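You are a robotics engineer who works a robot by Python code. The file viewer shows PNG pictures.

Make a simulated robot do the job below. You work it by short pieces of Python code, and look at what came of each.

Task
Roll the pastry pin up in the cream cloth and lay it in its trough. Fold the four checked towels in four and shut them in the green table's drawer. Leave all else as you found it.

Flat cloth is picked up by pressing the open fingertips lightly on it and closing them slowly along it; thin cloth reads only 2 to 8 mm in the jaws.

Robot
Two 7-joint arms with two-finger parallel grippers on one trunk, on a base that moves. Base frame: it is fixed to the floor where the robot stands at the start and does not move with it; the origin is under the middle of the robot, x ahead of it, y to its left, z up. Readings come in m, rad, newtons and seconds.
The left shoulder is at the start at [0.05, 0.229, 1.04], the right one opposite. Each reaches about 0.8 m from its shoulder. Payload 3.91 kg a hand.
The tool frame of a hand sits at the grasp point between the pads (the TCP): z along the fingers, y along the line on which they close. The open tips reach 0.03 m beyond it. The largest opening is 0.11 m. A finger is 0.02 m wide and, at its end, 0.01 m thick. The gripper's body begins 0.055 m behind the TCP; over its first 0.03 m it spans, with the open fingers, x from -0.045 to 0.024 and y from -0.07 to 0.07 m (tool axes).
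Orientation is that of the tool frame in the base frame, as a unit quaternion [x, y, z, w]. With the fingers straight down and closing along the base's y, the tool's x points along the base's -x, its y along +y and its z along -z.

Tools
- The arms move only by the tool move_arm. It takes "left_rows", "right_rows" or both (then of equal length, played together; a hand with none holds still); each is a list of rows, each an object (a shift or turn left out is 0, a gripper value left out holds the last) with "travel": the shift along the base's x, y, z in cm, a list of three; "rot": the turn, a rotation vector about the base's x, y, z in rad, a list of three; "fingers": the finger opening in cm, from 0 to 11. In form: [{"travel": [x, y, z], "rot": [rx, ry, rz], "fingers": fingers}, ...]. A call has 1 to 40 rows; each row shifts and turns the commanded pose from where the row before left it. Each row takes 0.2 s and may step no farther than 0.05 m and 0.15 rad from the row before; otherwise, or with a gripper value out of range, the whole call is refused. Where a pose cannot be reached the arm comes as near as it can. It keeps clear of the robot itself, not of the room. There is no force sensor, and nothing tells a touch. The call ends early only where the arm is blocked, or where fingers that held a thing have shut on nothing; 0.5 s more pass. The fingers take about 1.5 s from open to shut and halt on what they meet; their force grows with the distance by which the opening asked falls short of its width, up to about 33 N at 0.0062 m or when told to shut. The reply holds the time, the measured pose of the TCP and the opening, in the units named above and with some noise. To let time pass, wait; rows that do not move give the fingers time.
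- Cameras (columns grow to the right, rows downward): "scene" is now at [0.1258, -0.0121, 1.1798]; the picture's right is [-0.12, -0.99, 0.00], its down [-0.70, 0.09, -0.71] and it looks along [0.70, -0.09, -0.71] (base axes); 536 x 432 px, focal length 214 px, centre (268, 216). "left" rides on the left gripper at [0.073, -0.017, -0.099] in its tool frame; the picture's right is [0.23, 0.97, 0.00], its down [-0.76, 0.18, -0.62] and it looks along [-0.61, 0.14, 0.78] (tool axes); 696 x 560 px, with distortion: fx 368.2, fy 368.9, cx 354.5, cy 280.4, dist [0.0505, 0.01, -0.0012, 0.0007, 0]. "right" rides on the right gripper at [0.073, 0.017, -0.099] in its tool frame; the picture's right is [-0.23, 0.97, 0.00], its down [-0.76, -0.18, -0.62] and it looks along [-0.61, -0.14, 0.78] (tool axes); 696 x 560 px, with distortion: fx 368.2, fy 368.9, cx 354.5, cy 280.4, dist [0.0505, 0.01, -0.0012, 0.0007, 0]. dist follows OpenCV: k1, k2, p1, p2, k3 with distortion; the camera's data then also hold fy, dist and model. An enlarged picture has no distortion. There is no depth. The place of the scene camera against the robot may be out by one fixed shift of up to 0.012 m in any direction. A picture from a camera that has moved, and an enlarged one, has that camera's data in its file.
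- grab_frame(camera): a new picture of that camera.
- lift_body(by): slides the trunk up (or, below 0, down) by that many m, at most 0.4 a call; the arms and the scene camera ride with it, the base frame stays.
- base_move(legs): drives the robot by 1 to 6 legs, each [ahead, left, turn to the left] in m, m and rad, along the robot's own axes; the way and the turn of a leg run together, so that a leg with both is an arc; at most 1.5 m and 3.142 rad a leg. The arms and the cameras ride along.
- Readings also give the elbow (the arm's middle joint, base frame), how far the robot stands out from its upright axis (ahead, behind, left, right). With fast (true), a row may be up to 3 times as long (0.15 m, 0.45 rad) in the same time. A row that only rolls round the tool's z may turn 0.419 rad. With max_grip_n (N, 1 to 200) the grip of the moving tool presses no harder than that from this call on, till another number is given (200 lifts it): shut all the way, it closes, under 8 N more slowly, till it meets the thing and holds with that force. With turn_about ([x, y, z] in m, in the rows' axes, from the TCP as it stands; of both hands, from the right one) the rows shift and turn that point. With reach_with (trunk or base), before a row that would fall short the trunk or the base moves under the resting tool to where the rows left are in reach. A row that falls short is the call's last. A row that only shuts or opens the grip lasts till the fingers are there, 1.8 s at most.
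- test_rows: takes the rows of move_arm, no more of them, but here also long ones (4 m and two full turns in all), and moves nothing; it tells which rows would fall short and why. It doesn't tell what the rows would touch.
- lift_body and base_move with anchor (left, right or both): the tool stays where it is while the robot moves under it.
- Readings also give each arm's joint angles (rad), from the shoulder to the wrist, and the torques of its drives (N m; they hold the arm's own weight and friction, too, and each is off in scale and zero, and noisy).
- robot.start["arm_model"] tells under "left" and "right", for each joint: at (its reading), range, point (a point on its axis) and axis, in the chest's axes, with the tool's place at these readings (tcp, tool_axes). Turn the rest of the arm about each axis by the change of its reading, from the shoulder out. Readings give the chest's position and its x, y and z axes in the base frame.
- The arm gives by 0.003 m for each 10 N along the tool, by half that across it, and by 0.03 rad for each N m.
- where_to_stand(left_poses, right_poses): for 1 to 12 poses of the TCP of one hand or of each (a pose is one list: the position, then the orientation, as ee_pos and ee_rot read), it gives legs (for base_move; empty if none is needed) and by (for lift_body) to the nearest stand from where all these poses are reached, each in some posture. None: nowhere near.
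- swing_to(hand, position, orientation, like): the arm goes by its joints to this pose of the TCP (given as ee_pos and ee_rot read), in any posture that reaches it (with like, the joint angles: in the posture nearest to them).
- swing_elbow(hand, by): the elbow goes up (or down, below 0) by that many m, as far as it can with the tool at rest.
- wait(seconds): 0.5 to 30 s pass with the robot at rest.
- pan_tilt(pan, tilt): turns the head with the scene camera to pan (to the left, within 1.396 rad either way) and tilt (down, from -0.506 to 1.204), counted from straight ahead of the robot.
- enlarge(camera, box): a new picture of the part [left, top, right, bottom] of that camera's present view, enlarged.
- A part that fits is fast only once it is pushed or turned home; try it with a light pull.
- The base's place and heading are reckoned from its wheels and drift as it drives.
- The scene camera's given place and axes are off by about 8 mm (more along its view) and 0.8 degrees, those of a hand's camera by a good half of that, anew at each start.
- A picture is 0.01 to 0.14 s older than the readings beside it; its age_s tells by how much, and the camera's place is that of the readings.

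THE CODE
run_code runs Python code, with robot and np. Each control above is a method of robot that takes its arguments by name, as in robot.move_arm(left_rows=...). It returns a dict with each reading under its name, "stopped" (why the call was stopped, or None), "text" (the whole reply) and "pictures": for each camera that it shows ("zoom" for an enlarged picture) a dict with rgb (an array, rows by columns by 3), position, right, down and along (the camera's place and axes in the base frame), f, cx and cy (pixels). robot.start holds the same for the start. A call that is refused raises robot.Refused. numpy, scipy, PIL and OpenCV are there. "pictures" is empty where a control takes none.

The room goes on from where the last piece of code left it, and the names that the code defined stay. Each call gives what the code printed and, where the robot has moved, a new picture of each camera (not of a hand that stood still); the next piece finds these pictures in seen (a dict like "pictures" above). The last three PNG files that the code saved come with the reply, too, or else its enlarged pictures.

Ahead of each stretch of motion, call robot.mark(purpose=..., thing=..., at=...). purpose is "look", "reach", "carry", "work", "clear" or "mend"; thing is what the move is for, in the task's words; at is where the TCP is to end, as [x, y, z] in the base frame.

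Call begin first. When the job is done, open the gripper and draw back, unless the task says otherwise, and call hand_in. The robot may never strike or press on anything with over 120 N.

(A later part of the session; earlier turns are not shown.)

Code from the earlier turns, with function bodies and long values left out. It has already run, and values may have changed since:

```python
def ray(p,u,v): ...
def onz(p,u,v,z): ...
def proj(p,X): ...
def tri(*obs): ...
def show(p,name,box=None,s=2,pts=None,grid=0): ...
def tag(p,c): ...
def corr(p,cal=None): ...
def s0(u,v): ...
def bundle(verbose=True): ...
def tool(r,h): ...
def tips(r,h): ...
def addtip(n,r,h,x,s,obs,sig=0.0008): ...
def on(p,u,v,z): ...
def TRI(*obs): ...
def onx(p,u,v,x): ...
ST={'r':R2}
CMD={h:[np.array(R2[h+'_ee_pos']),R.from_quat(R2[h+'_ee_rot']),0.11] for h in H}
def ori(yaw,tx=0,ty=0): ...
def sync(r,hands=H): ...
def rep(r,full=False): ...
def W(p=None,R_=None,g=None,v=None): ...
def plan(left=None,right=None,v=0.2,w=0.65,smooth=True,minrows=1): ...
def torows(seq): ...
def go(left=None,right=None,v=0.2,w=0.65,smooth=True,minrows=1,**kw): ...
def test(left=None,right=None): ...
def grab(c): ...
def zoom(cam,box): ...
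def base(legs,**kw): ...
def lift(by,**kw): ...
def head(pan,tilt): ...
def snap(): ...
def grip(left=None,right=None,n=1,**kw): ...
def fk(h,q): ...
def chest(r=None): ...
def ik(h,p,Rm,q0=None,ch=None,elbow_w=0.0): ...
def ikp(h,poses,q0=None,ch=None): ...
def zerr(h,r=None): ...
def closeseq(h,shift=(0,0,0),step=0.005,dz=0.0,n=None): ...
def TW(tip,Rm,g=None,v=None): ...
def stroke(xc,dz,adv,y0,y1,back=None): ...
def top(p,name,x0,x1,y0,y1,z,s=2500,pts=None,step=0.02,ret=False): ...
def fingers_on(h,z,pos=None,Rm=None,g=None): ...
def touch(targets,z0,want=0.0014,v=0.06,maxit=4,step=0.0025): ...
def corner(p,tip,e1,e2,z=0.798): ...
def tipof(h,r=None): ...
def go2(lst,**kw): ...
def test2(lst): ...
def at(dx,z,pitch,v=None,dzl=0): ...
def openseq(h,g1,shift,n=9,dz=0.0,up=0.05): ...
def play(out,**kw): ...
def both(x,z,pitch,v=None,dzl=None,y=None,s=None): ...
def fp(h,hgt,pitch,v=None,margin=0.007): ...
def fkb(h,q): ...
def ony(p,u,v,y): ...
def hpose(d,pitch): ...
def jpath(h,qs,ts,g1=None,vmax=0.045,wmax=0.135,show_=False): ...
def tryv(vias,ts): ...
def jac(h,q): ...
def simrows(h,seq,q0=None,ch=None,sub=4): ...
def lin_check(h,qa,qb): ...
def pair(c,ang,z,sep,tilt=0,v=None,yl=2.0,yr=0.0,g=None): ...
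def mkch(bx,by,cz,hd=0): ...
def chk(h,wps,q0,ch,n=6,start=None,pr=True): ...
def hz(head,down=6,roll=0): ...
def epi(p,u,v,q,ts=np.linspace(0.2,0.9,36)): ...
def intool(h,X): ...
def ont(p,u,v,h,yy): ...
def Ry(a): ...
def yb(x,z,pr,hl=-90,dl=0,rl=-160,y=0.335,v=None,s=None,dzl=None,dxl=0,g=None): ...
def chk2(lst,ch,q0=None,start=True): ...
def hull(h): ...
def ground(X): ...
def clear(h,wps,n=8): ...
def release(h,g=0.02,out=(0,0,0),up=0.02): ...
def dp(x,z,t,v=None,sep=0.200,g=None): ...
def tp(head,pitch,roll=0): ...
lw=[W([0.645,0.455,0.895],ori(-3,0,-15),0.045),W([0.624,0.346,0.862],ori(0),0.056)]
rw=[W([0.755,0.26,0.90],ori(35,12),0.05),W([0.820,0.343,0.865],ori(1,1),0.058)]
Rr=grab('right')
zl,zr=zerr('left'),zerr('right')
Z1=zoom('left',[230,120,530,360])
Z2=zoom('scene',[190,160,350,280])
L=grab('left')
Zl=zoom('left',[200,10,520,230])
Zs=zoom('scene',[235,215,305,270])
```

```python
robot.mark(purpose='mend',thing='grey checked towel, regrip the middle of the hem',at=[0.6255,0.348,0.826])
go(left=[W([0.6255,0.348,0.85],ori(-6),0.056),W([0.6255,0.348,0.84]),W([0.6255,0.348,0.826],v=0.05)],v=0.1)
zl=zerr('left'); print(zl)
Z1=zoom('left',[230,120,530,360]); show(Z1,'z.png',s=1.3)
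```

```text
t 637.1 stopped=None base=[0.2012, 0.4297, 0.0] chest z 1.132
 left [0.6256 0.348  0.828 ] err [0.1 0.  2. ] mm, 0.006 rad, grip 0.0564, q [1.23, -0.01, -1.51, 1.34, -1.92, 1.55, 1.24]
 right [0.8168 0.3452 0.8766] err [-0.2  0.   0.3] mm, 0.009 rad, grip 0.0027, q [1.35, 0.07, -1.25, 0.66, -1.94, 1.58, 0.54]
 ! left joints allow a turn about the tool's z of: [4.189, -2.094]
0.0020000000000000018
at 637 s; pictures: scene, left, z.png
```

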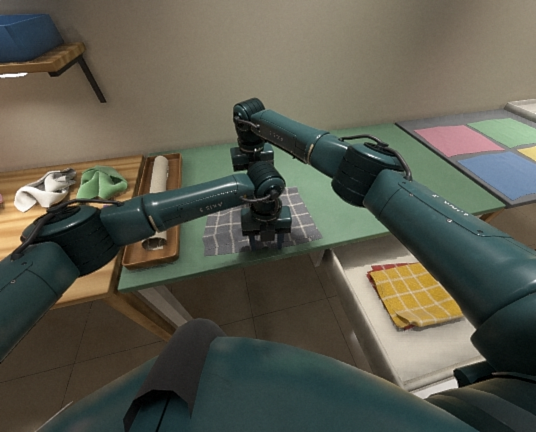

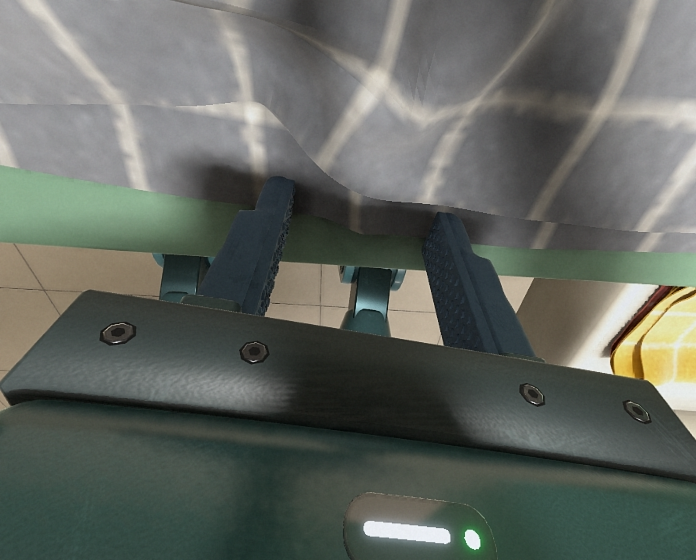

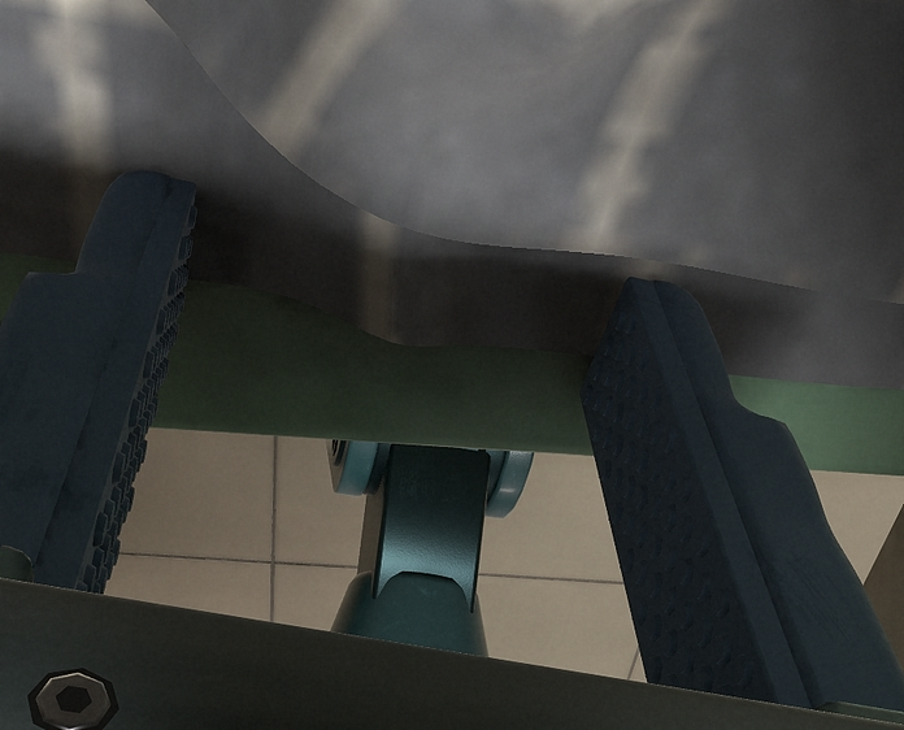

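```python
play({'left':closeseq('left',dz=-0.0005,n=8)})
if ST['r']['left_grip_width']>0.001:
    robot.mark(purpose='work',thing='grey checked towel, second fold',at=[0.624,0.347,0.876])
    go(left=W([0.623,0.347,0.875],ori(-2)),v=0.08)
Z2=zoom('scene',[190,160,350,280]); show(Z2,'z2.png',s=1.6)
```

```text
t 646.0 stopped=None base=[0.2012, 0.4297, 0.0] chest z 1.131
 left [0.6258 0.3477 0.828 ] err [ 0.3 -0.3  2.5] mm, 0.011 rad, grip 0.0051, q [1.23, -0.01, -1.51, 1.35, -1.92, 1.55, 1.24]
 right [0.8169 0.3451 0.8763] err [-0.1 -0.1  0. ] mm, 0.009 rad, grip 0.0027, q [1.35, 0.07, -1.25, 0.66, -1.94, 1.58, 0.54]
 ! left joints allow a turn about the tool's z of: [4.189, -2.094]
t 647.7 stopped=None base=[0.2012, 0.4297, 0.0] chest z 1.131
 left [0.6229 0.3476 0.8749] err [-0.1  0.6 -0.1] mm, 0.009 rad, grip 0.0024, q [1.3, -0.0, -1.45, 1.4, -1.86, 1.63, 1.34]
 right [0.8172 0.3451 0.8762] err [ 0.2 -0.1 -0.1] mm, 0.009 rad, grip 0.0027, q [1.35, 0.07, -1.25, 0.66, -1.94, 1.58, 0.54]
 ! left joints allow a turn about the tool's z of: [4.363, -1.92]
at 648 s; pictures: scene, left, z2.png
```

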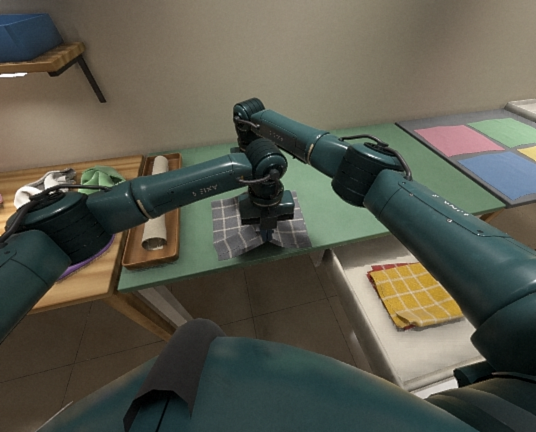

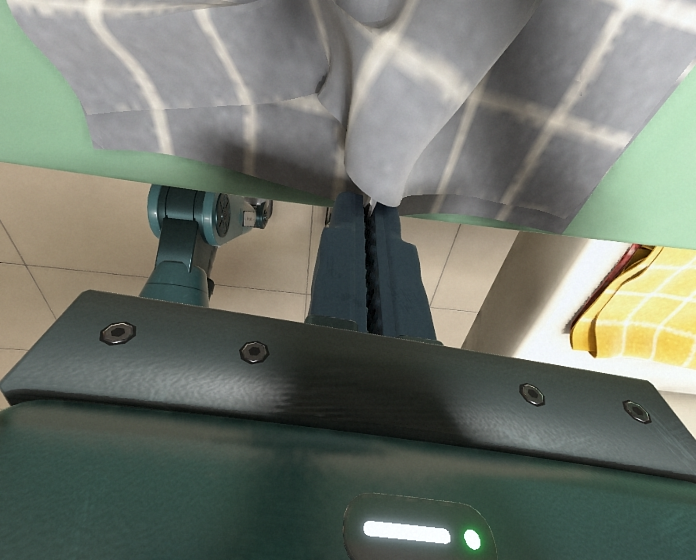

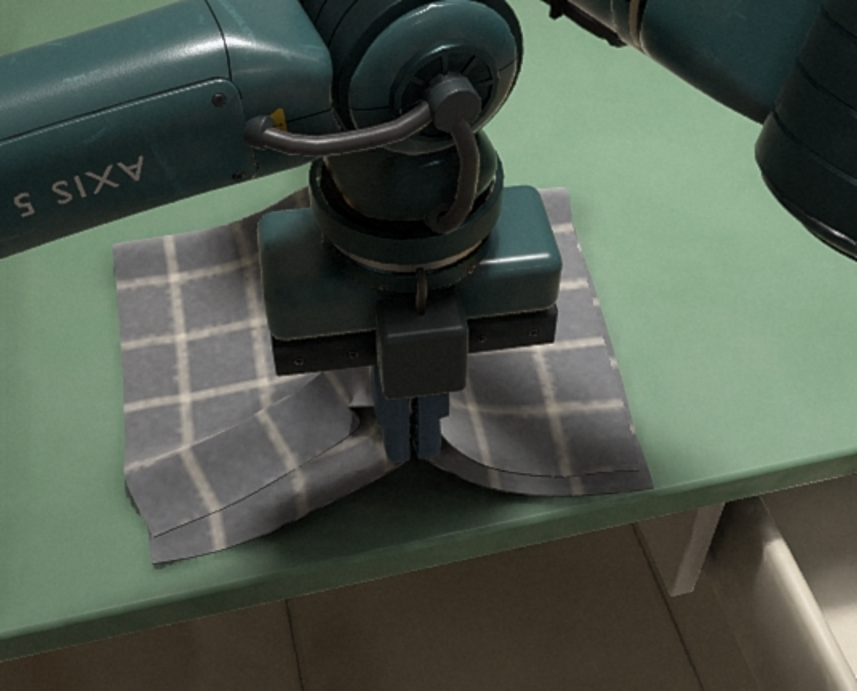

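```python
lst=[pair((0.720,0.346),-0.6,0.92,0.199,yl=-1,v=0.1),pair((0.718,0.344),-1,0.99,0.201,yl=-0.5,v=0.1)]+[pair((0.718-0.011*f,0.344-0.036*f),-1-88*f,1.0,0.201,yl=0) for f in (0.25,0.5,0.75,1)]
test2(lst)
go2(lst,w=0.6)
Z2=zoom('scene',[190,130,370,290]); show(Z2,'z2.png',s=1.6)
```

```text
every row is in reach
t 652.6 stopped=None base=[0.2012, 0.4297, 0.0] chest z 1.131
 left [0.7054 0.4087 1.03  ] err [0.2 0.2 0. ] mm, 0.008 rad, grip 0.0024, q [1.68, 0.07, -1.43, 1.17, -1.52, 1.75, -0.44]
 right [0.7088 0.2072 1.0302] err [ 0.  -0.3  0.2] mm, 0.005 rad, grip 0.0027, q [1.6, 0.73, -1.33, 1.53, -1.56, 1.83, 2.36]
 ! left joints allow a turn about the tool's z of: [2.443, -3.491] | right joints allow a turn about the tool's z of: [0.524, -5.236]
at 654 s; pictures: scene, right, left, z2.png
```

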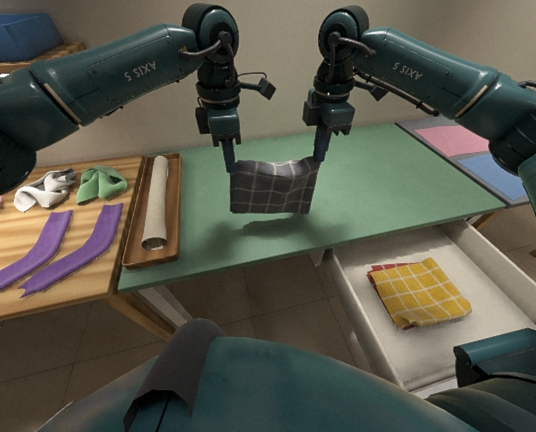

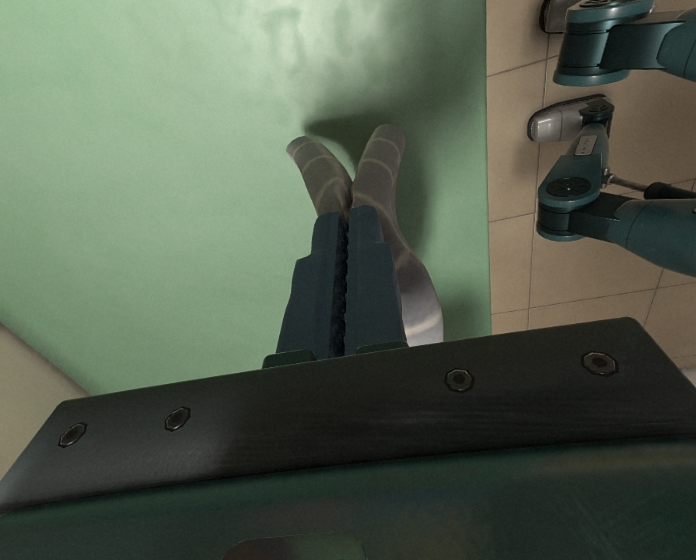

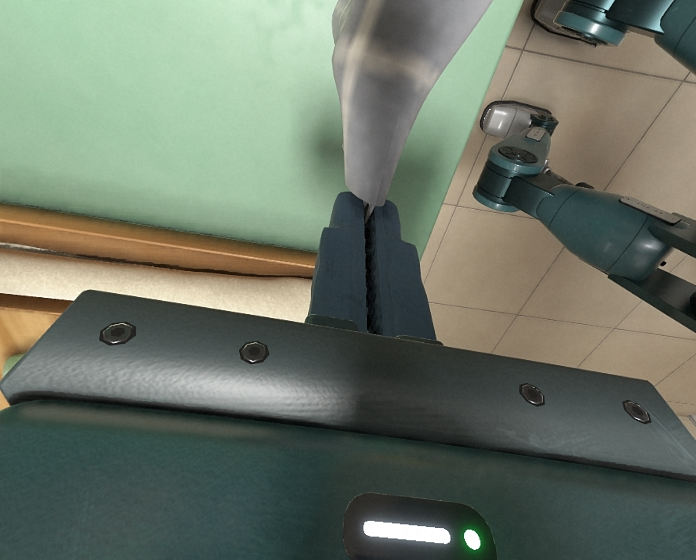

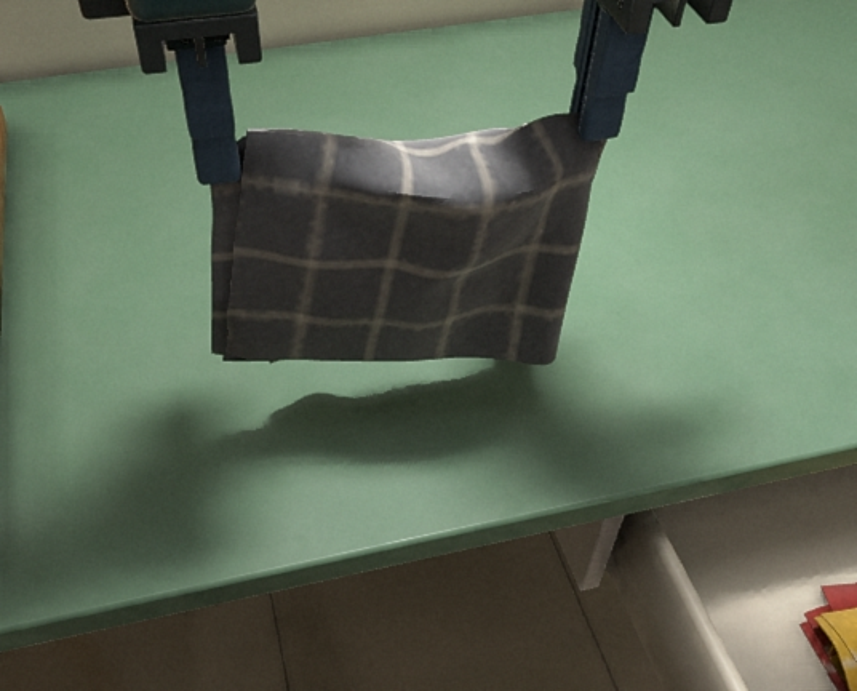

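```python
robot.mark(purpose='carry',thing='grey checked towel to the drawer',at=[0.54,-0.07,1.03])
base([[-0.170,-0.04,0],[0,-0.330,0]])
L=grab('left'); Rr=grab('right')
print(tipof('left'),tipof('right'))
top(Rr,'a.png',0.28,0.64,-0.30,0.14,0.655,s=2000); top(grab('scene'),'b.png',0.26,0.64,-0.36,0.18,0.665,s=1700)
```

```text
t 657.9 stopped=None base=[0.0289, 0.06, 0.009] chest z 1.131
 left [0.5355 0.0408 1.0296] err [0. 0. 0.] mm, 0.000 rad, grip 0.0024, q [1.68, 0.07, -1.43, 1.17, -1.52, 1.75, -0.44]
 right [ 0.5411 -0.1603  1.0298] err [0. 0. 0.] mm, 0.000 rad, grip 0.0027, q [1.6, 0.73, -1.33, 1.52, -1.56, 1.83, 2.35]
[0.53524352 0.04096682 0.99960156] [ 0.54105686 -0.1602583   0.99980006]
at 658 s; pictures: scene, right, left, a.png, b.png
```

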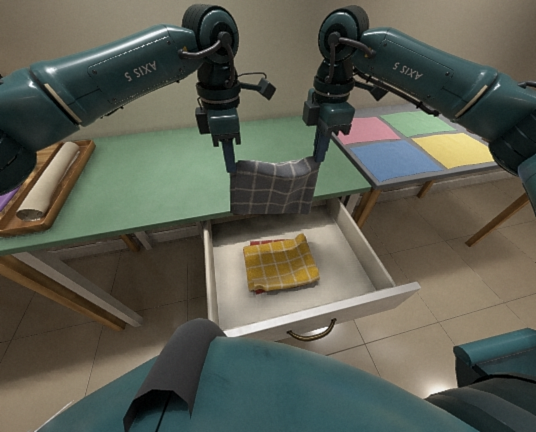

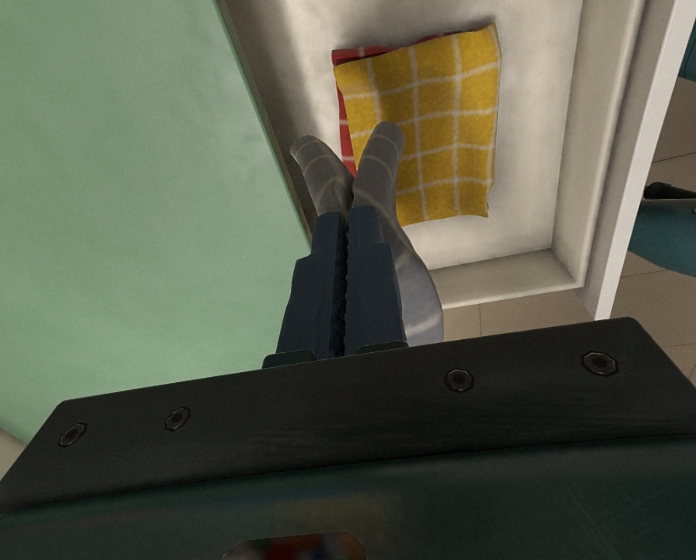

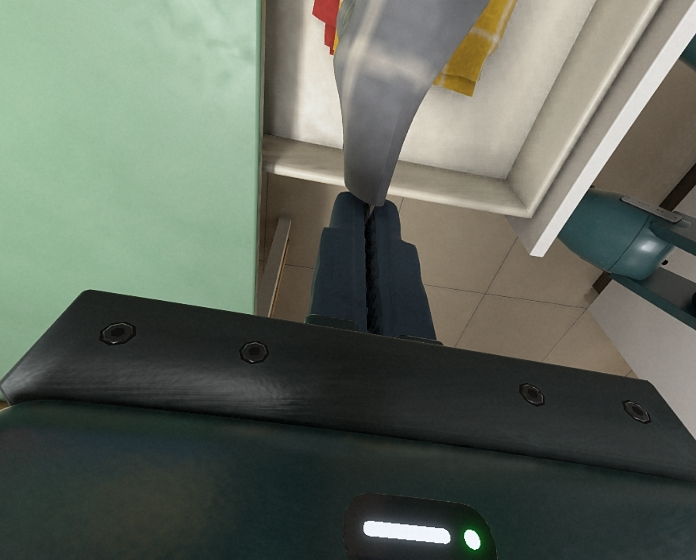

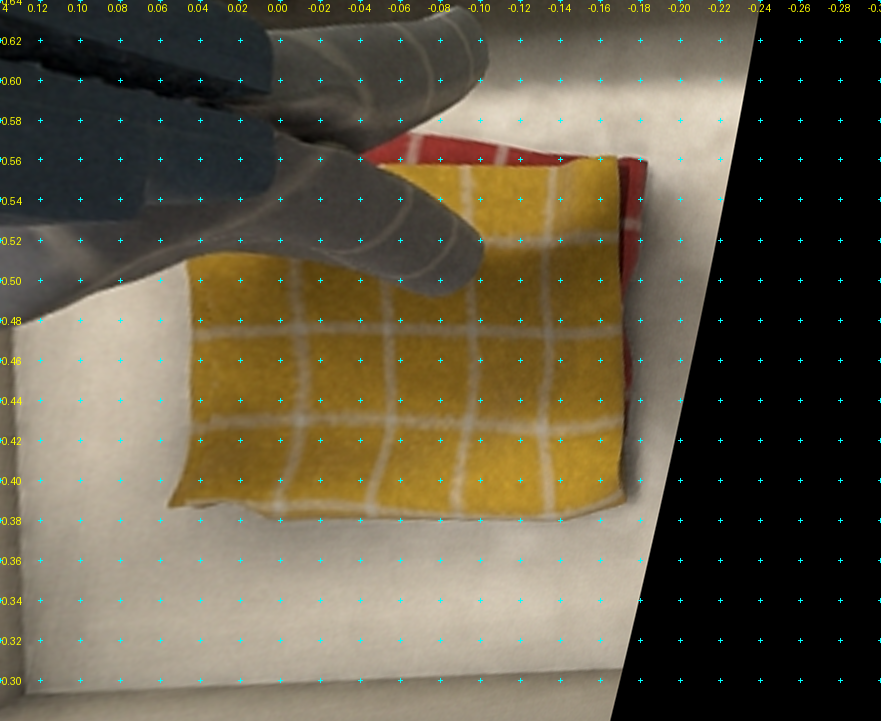

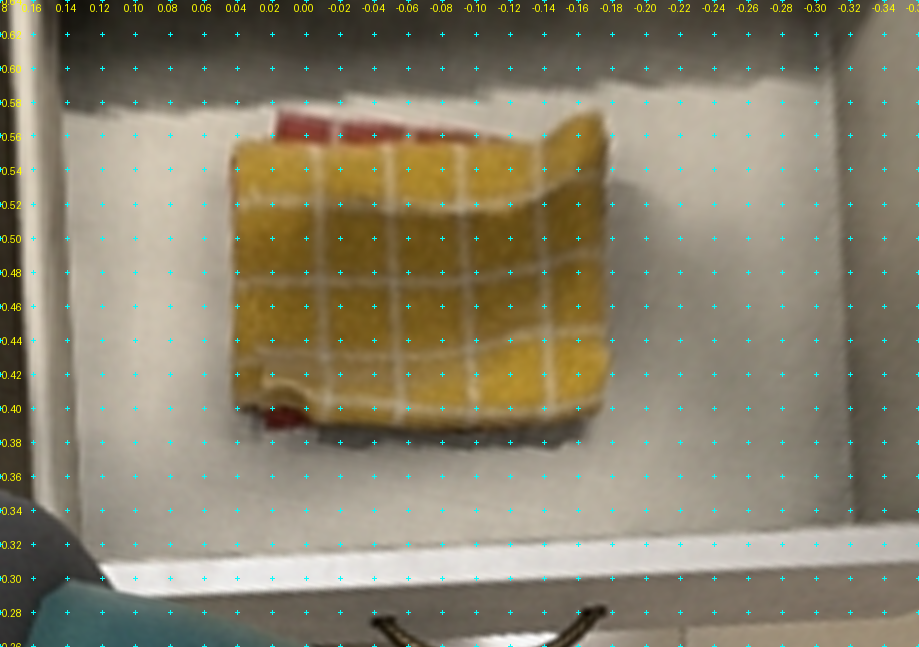

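```python
robot.mark(purpose='carry',thing='grey checked towel into the drawer',at=[0.395,-0.06,0.72])
YD=-0.058
def dp(x,z,t,v=None,sep=0.2035,g=None): return pair((x,YD),-88.8,z,sep,tilt=t,v=v,yl=0.5,yr=0.0,g=g)
lst=[dp(0.55,0.92,8,v=0.15),dp(0.585,0.84,14,v=0.12),dp(0.545,0.808,17,v=0.1),dp(0.50,0.783,19,v=0.1)]
go2(lst)
Za=zoom('right',[200,70,490,350]); show(Za,'a.png',s=1.3)
Z2=zoom('scene',[200,180,380,330]); show(Z2,'z2.png',s=1.6)
```

```text
t 661.8 stopped=None base=[0.0289, 0.0604, 0.009] chest z 1.131
 left [0.4879 0.044  0.811 ] err [-0.2  0.3 -0.4] mm, 0.006 rad, grip 0.0024, q [1.36, 0.19, -1.77, 1.62, -2.14, 1.32, 0.0]
 right [ 0.4921 -0.1586  0.8114] err [-0.3  1.1  0. ] mm, 0.003 rad, grip 0.0024, q [1.16, 0.94, -1.53, 1.95, -2.22, 1.23, 2.68]
 ! left joints allow a turn about the tool's z of: [3.142, -3.491] | right joints allow a turn about the tool's z of: [0.349, -5.934]
at 662 s; pictures: scene, right, left, a.png, z2.png
```

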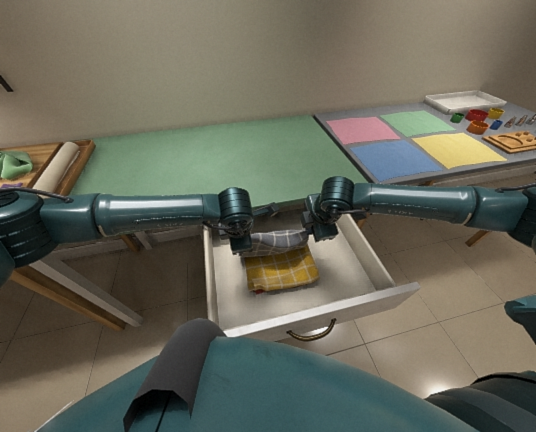

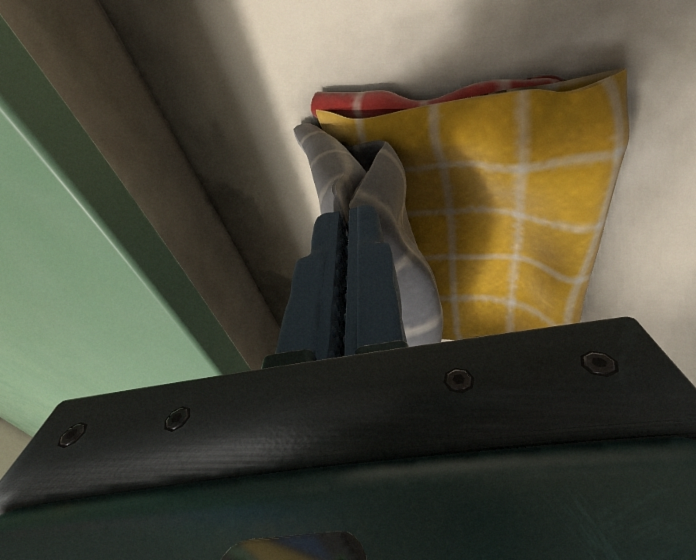

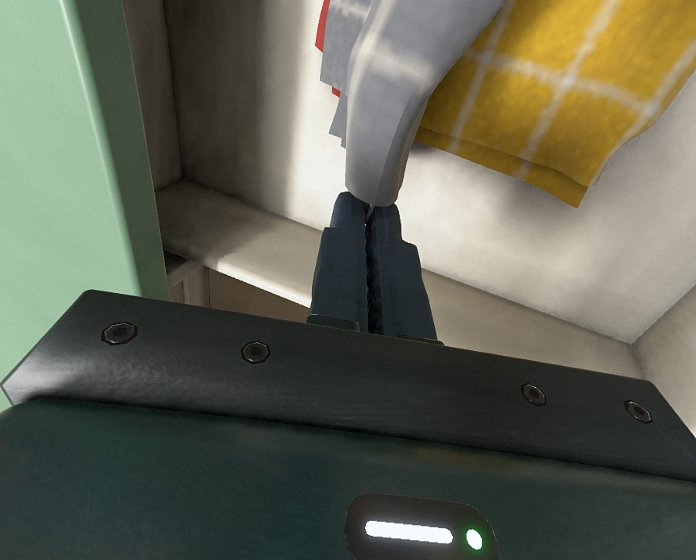

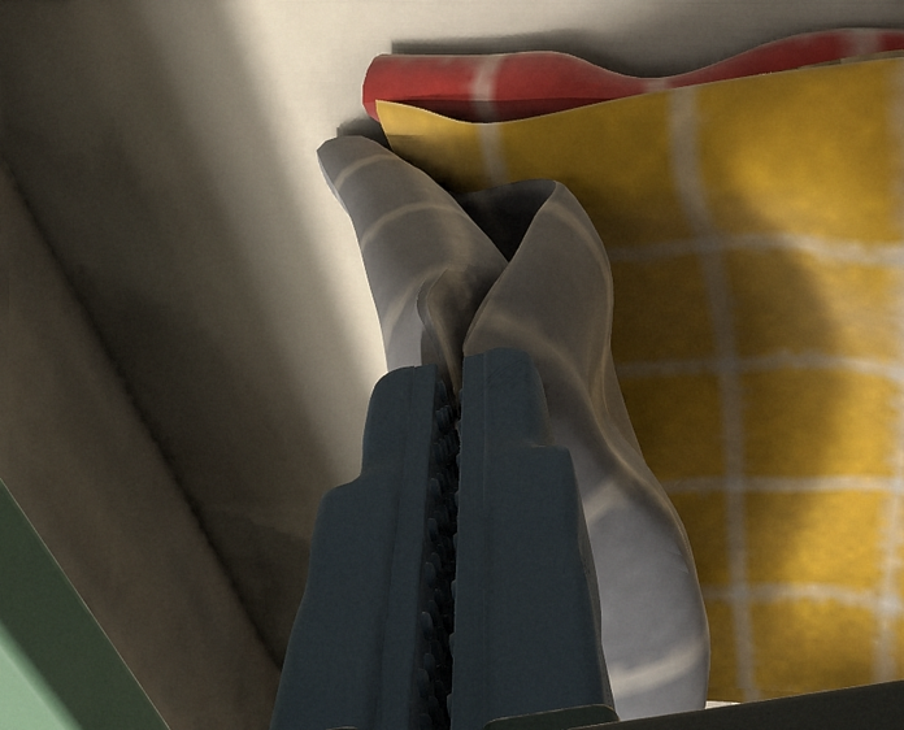

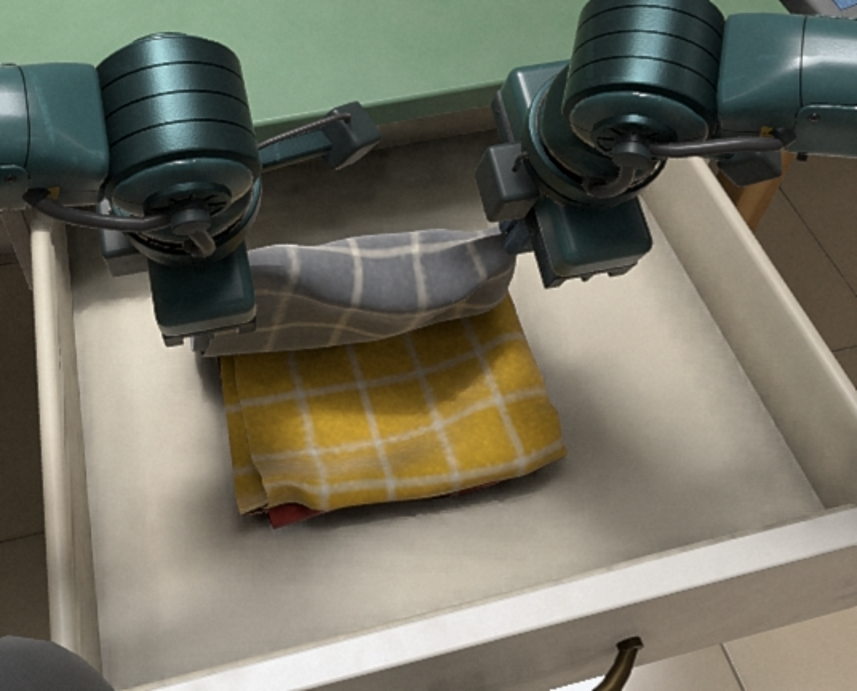

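```python
go2([dp(0.447,0.757,19,v=0.1),dp(0.417,0.722,19,v=0.08),dp(0.405,0.691,19,v=0.06)])
Za=zoom('right',[50,20,490,380]); show(Za,'a.png',s=1.3)
Z2=zoom('scene',[200,200,380,350]); show(Z2,'z2.png',s=1.6)
```

```text
t 664.4 stopped=None base=[0.0289, 0.0604, 0.009] chest z 1.131
 left [0.3932 0.044  0.7195] err [0.1 0.3 0.1] mm, 0.004 rad, grip 0.0024, q [1.16, 0.16, -1.93, 1.74, -2.4, 1.32, 0.28]
 right [ 0.397  -0.1583  0.7199] err [-0.4  1.4  0.5] mm, 0.004 rad, grip 0.0027, q [0.9, 0.99, -1.66, 2.08, -2.58, 1.13, 2.92]
 ! left joints allow a turn about the tool's z of: [3.84, -3.142] | right joints allow a turn about the tool's z of: [0.873, -6.283]
at 665 s; pictures: scene, right, left, a.png, z2.png
```

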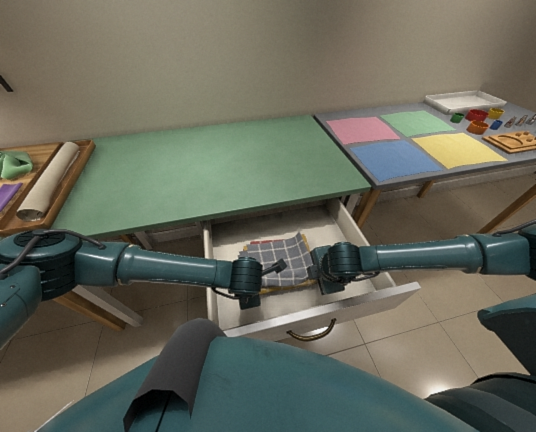

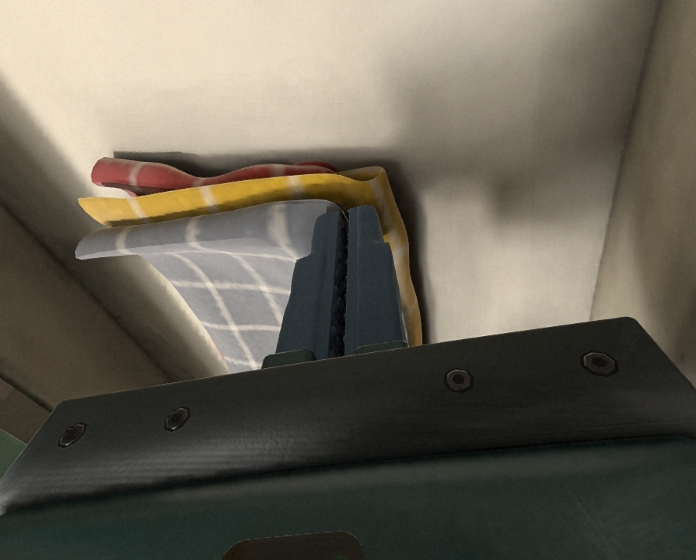

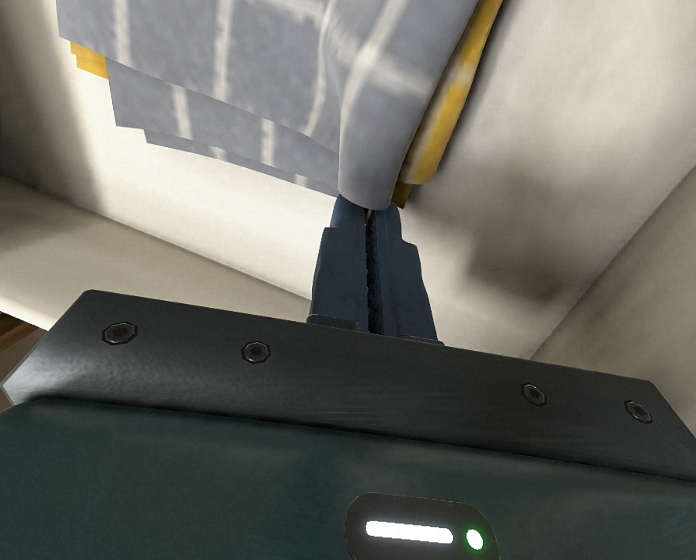

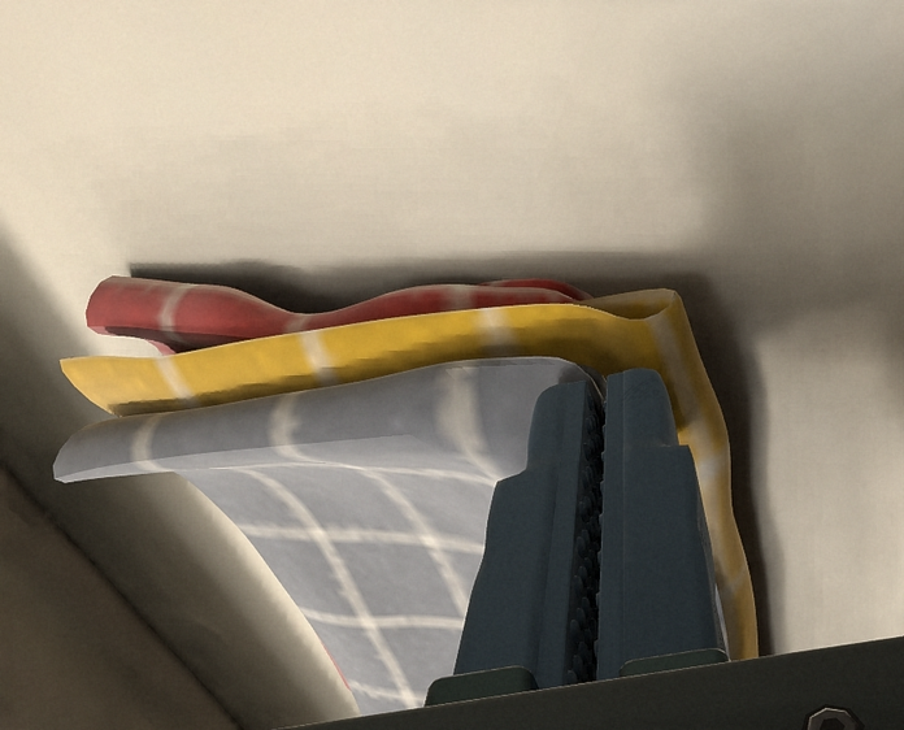

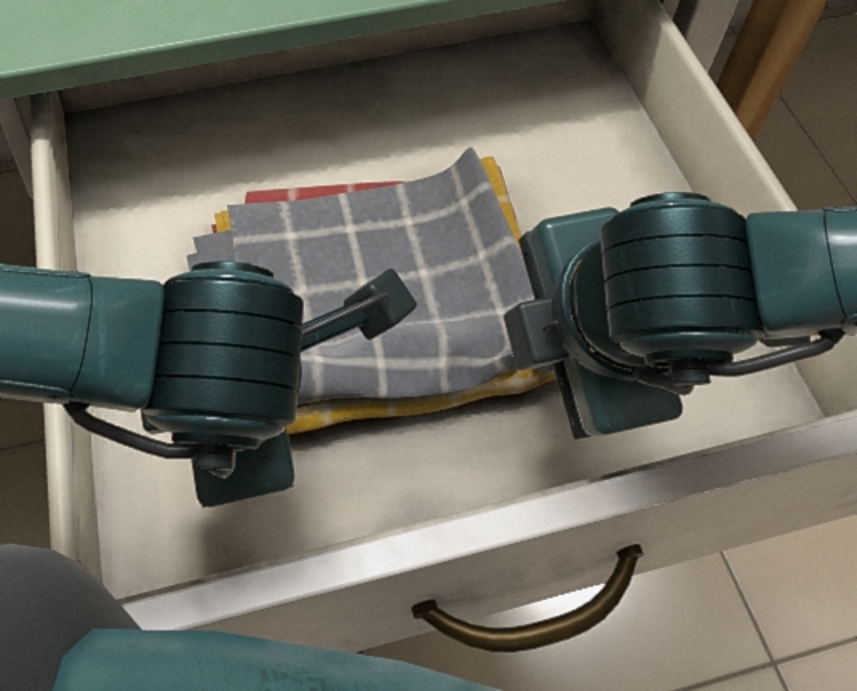

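```python
robot.mark(purpose='clear',thing='grey checked towel',at=[0.42,-0.06,0.80])
go2([dp(0.403,0.692,19,g=0.028,v=0.05)],minrows=4)
go2([dp(0.400,0.725,18,g=0.03,v=0.06),dp(0.43,0.775,13,g=0.035,v=0.12)])
L=grab('left'); top(L,'a.png',0.37,0.61,-0.04,0.12,0.675,s=4000,step=0.01)
Za=zoom('right',[130,20,490,340]); show(Za,'b.png',s=1.3,grid=50)
Z2=zoom('scene',[220,210,340,310]); show(Z2,'z2.png',s=1.6,grid=50)
```

```text
t 667.5 stopped=None base=[0.0289, 0.0604, 0.009] chest z 1.131
 left [0.3907 0.0435 0.721 ] err [-0.4 -0.2  0.6] mm, 0.004 rad, grip 0.0289, q [1.16, 0.16, -1.93, 1.75, -2.4, 1.33, 0.29]
 right [ 0.3956 -0.1591  0.7205] err [0.2 0.6 0.1] mm, 0.004 rad, grip 0.0292, q [0.9, 1.0, -1.65, 2.08, -2.58, 1.13, 2.92]
 ! left joints allow a turn about the tool's z of: [3.84, -3.142] | right joints allow a turn about the tool's z of: [0.873, -6.283]
t 669.8 stopped=None base=[0.0289, 0.0604, 0.009] chest z 1.131
 left [0.4206 0.044  0.8043] err [-0.5  0.3  0.1] mm, 0.005 rad, grip 0.0348, q [1.31, 0.21, -1.77, 1.79, -2.11, 1.41, 0.12]
 right [ 0.4255 -0.1586  0.8047] err [0.1 1.1 0.5] mm, 0.004 rad, grip 0.0351, q [1.12, 1.02, -1.56, 2.12, -2.19, 1.29, 2.75]
 ! left joints allow a turn about the tool's z of: [3.316, -3.491] | right joints allow a turn about the tool's z of: [0.349, -6.109]
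at 670 s; pictures: scene, right, left, a.png, b.png, z2.png
```

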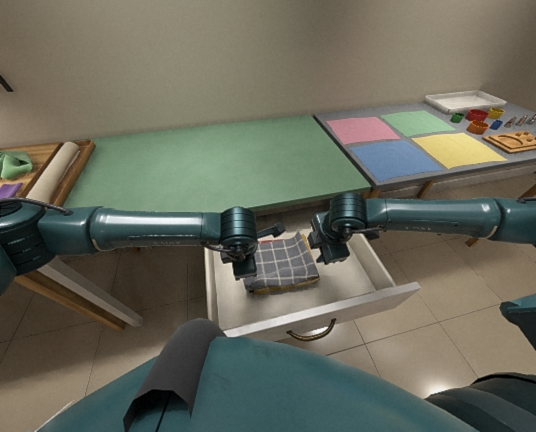

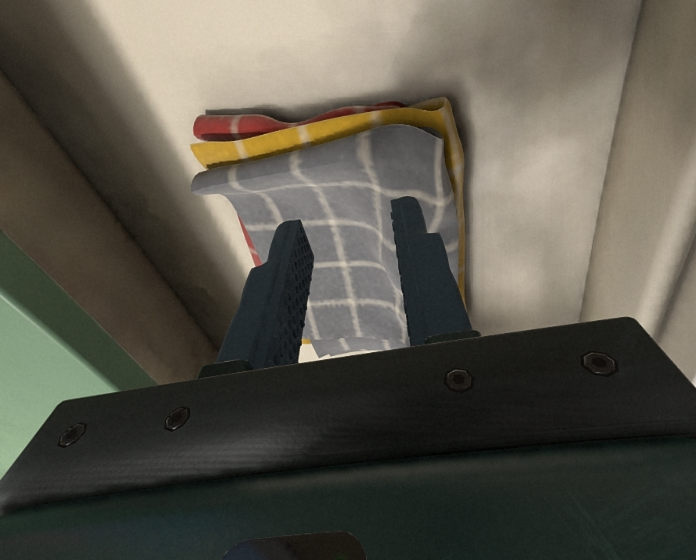

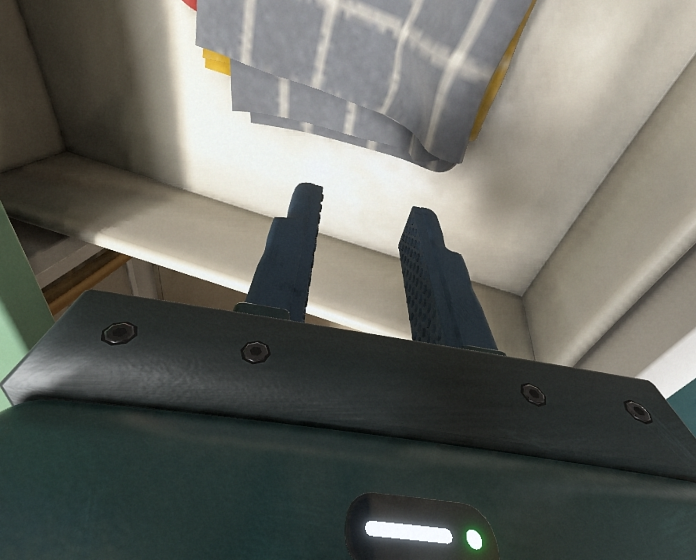

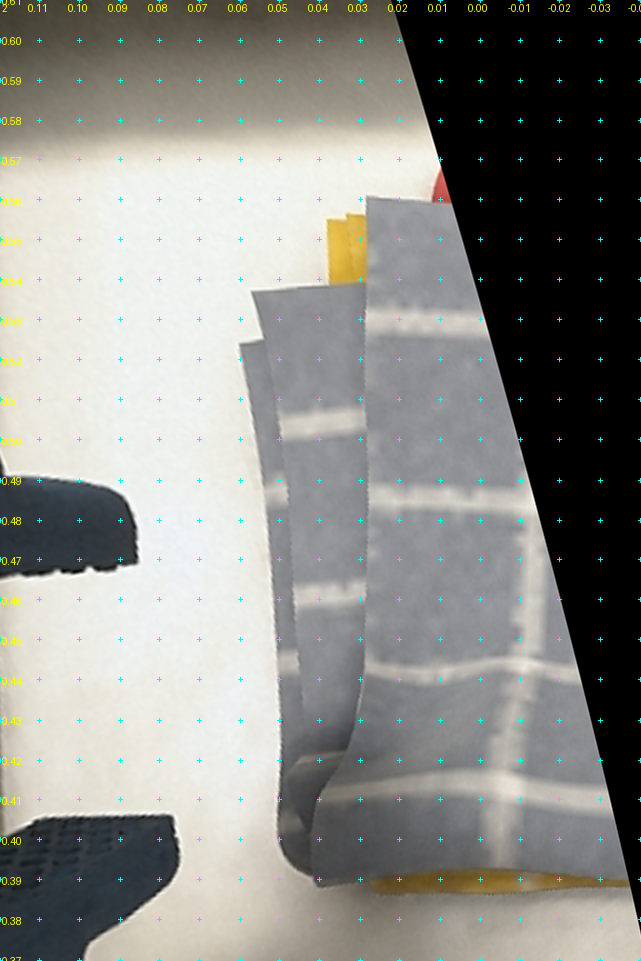

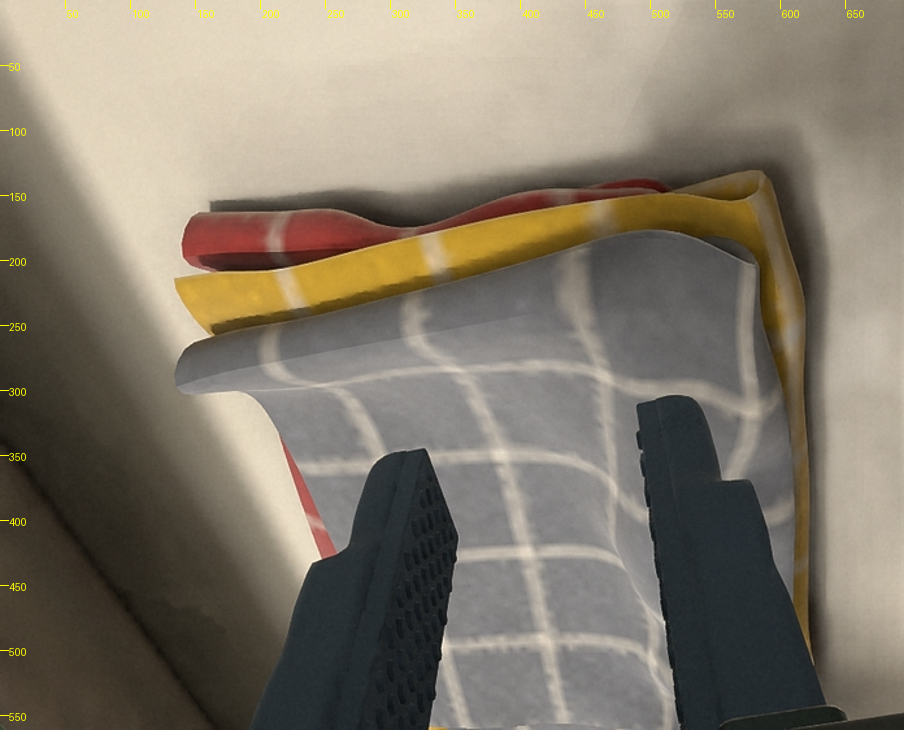

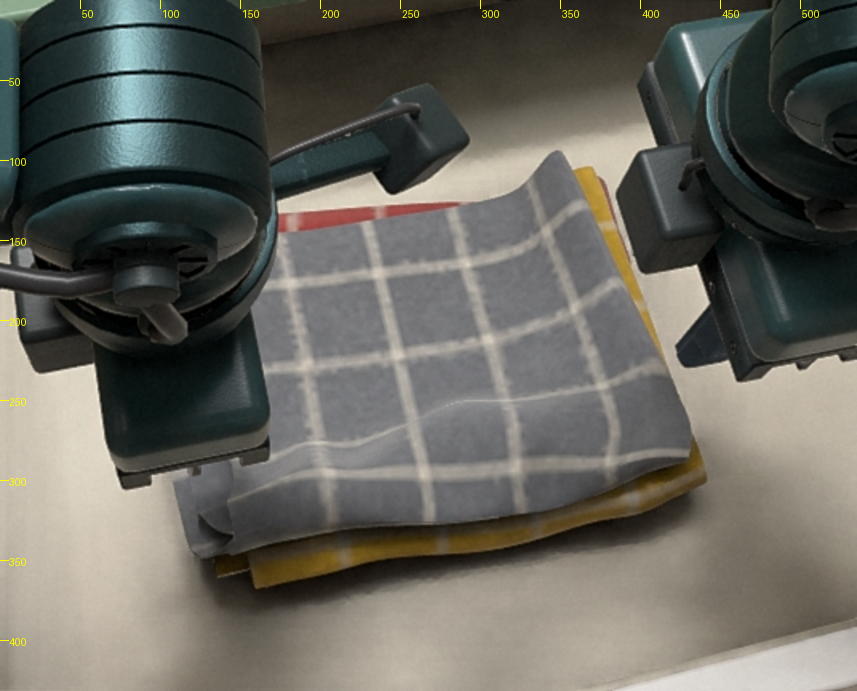

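```python
Zl=zoom('left',[350,60,510,200]); show(Zl,'a.png',s=1.3,grid=50)
Zs=zoom('scene',[235,270,285,305]); show(Zs,'b.png',s=1.8,grid=50)
```

```text
at 670 s; pictures: a.png, b.png
```

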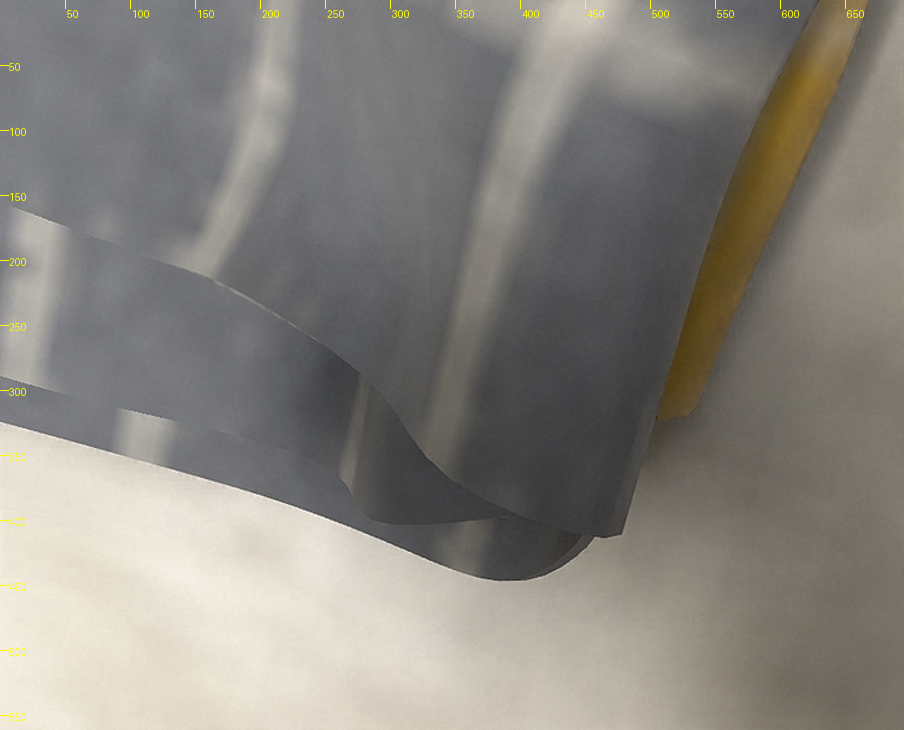

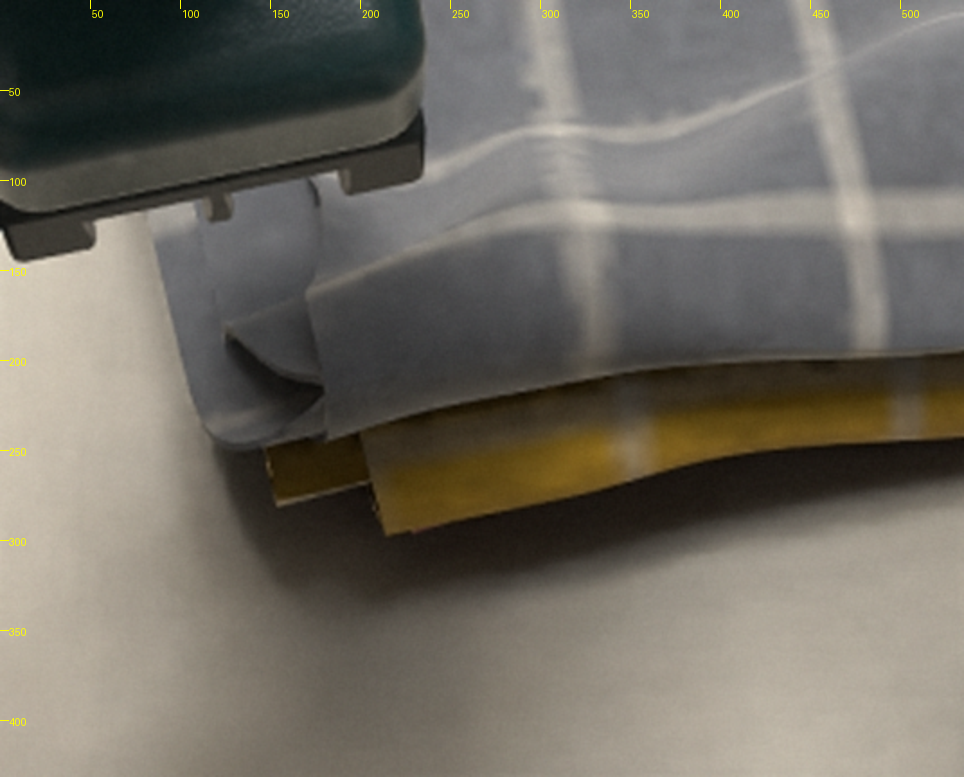

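```python
print('stripe end',TRI((Zl,338,352),(Zs,171,162)))
print('stripe cross',TRI((Zl,438,15),(Zs,322,120)))
print('front low',TRI((Zl,478,410),(Zs,182,243)))
print('inner peak',TRI((Zl,266,375),(Zs,126,183)))
print('prev stripe end',TRI((Zl,152,212),(Zs,176,108)))
print('grey corner',TRI((Za,140,285),(Z2,348,95)))
```

```text
stripe end (array([0.411 , 0.0331, 0.6949]), [0.0008, 0.0008])
stripe cross (array([ 0.4144, -0.0081,  0.6961]), [0.0009, 0.0009])
front low (array([0.3897, 0.034 , 0.6933]), [0.0016, 0.0016])
inner peak (array([0.419 , 0.0464, 0.6702]), [0.0013, 0.0013])
prev stripe end (array([0.4435, 0.0307, 0.6606]), [0.0023, 0.0023])
grey corner (array([ 0.5623, -0.1523,  0.6932]), [0.0021, 0.0021])
at 670 s; pictures: none, as the robot has not moved
```

```python
robot.mark(purpose='mend',thing='grey checked towel, even out its top layer',at=[0.37,0.018,0.71])
RP=ori(-89,0)
go(left=[TW([0.405,0.019,0.725],RP,0.046),TW([0.403,0.018,0.682],RP,0.046,v=0.06)],right=[TW([0.45,-0.19,0.83],ori(-80,14),0.04),TW([0.47,-0.21,0.88],ori(-65,16),0.04)],v=0.12)
Zl=zoom('left',[230,60,530,320]); show(Zl,'a.png',s=1.3,grid=50)
grip(left=0)
Z2=zoom('scene',[220,210,340,310]); show(Z2,'z2.png',s=1.6,grid=50)
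```

```text
t 672.7 stopped=None base=[0.0289, 0.0604, 0.009] chest z 1.131
 left [0.4027 0.0176 0.7125] err [-0.3 -0.4  0.5] mm, 0.004 rad, grip 0.0456, q [1.14, 0.08, -1.8, 1.46, -1.99, 1.28, -0.08]
 right [ 0.4617 -0.2086  0.909 ] err [-0.   1.4  0.2] mm, 0.003 rad, grip 0.0397, q [1.33, 1.16, -1.43, 2.12, -1.92, 1.4, 2.12]
 ! left joints allow a turn about the tool's z of: [2.967, -3.665] | right joints allow a turn about the tool's z of: [0.873, -5.061]
t 674.5 stopped=None base=[0.0289, 0.0604, 0.009] chest z 1.131
 left [0.4023 0.0178 0.7123] err [-0.7 -0.2  0.3] mm, 0.006 rad, grip 0.0054, q [1.14, 0.09, -1.8, 1.46, -2.0, 1.28, -0.07]
 right [ 0.4617 -0.2086  0.909 ] err [-0.   1.4  0.2] mm, 0.003 rad, grip 0.0397, q [1.33, 1.16, -1.43, 2.12, -1.92, 1.4, 2.12]
 ! left joints allow a turn about the tool's z of: [2.967, -3.665]
at 674 s; pictures: scene, right, left, a.png, z2.png
```

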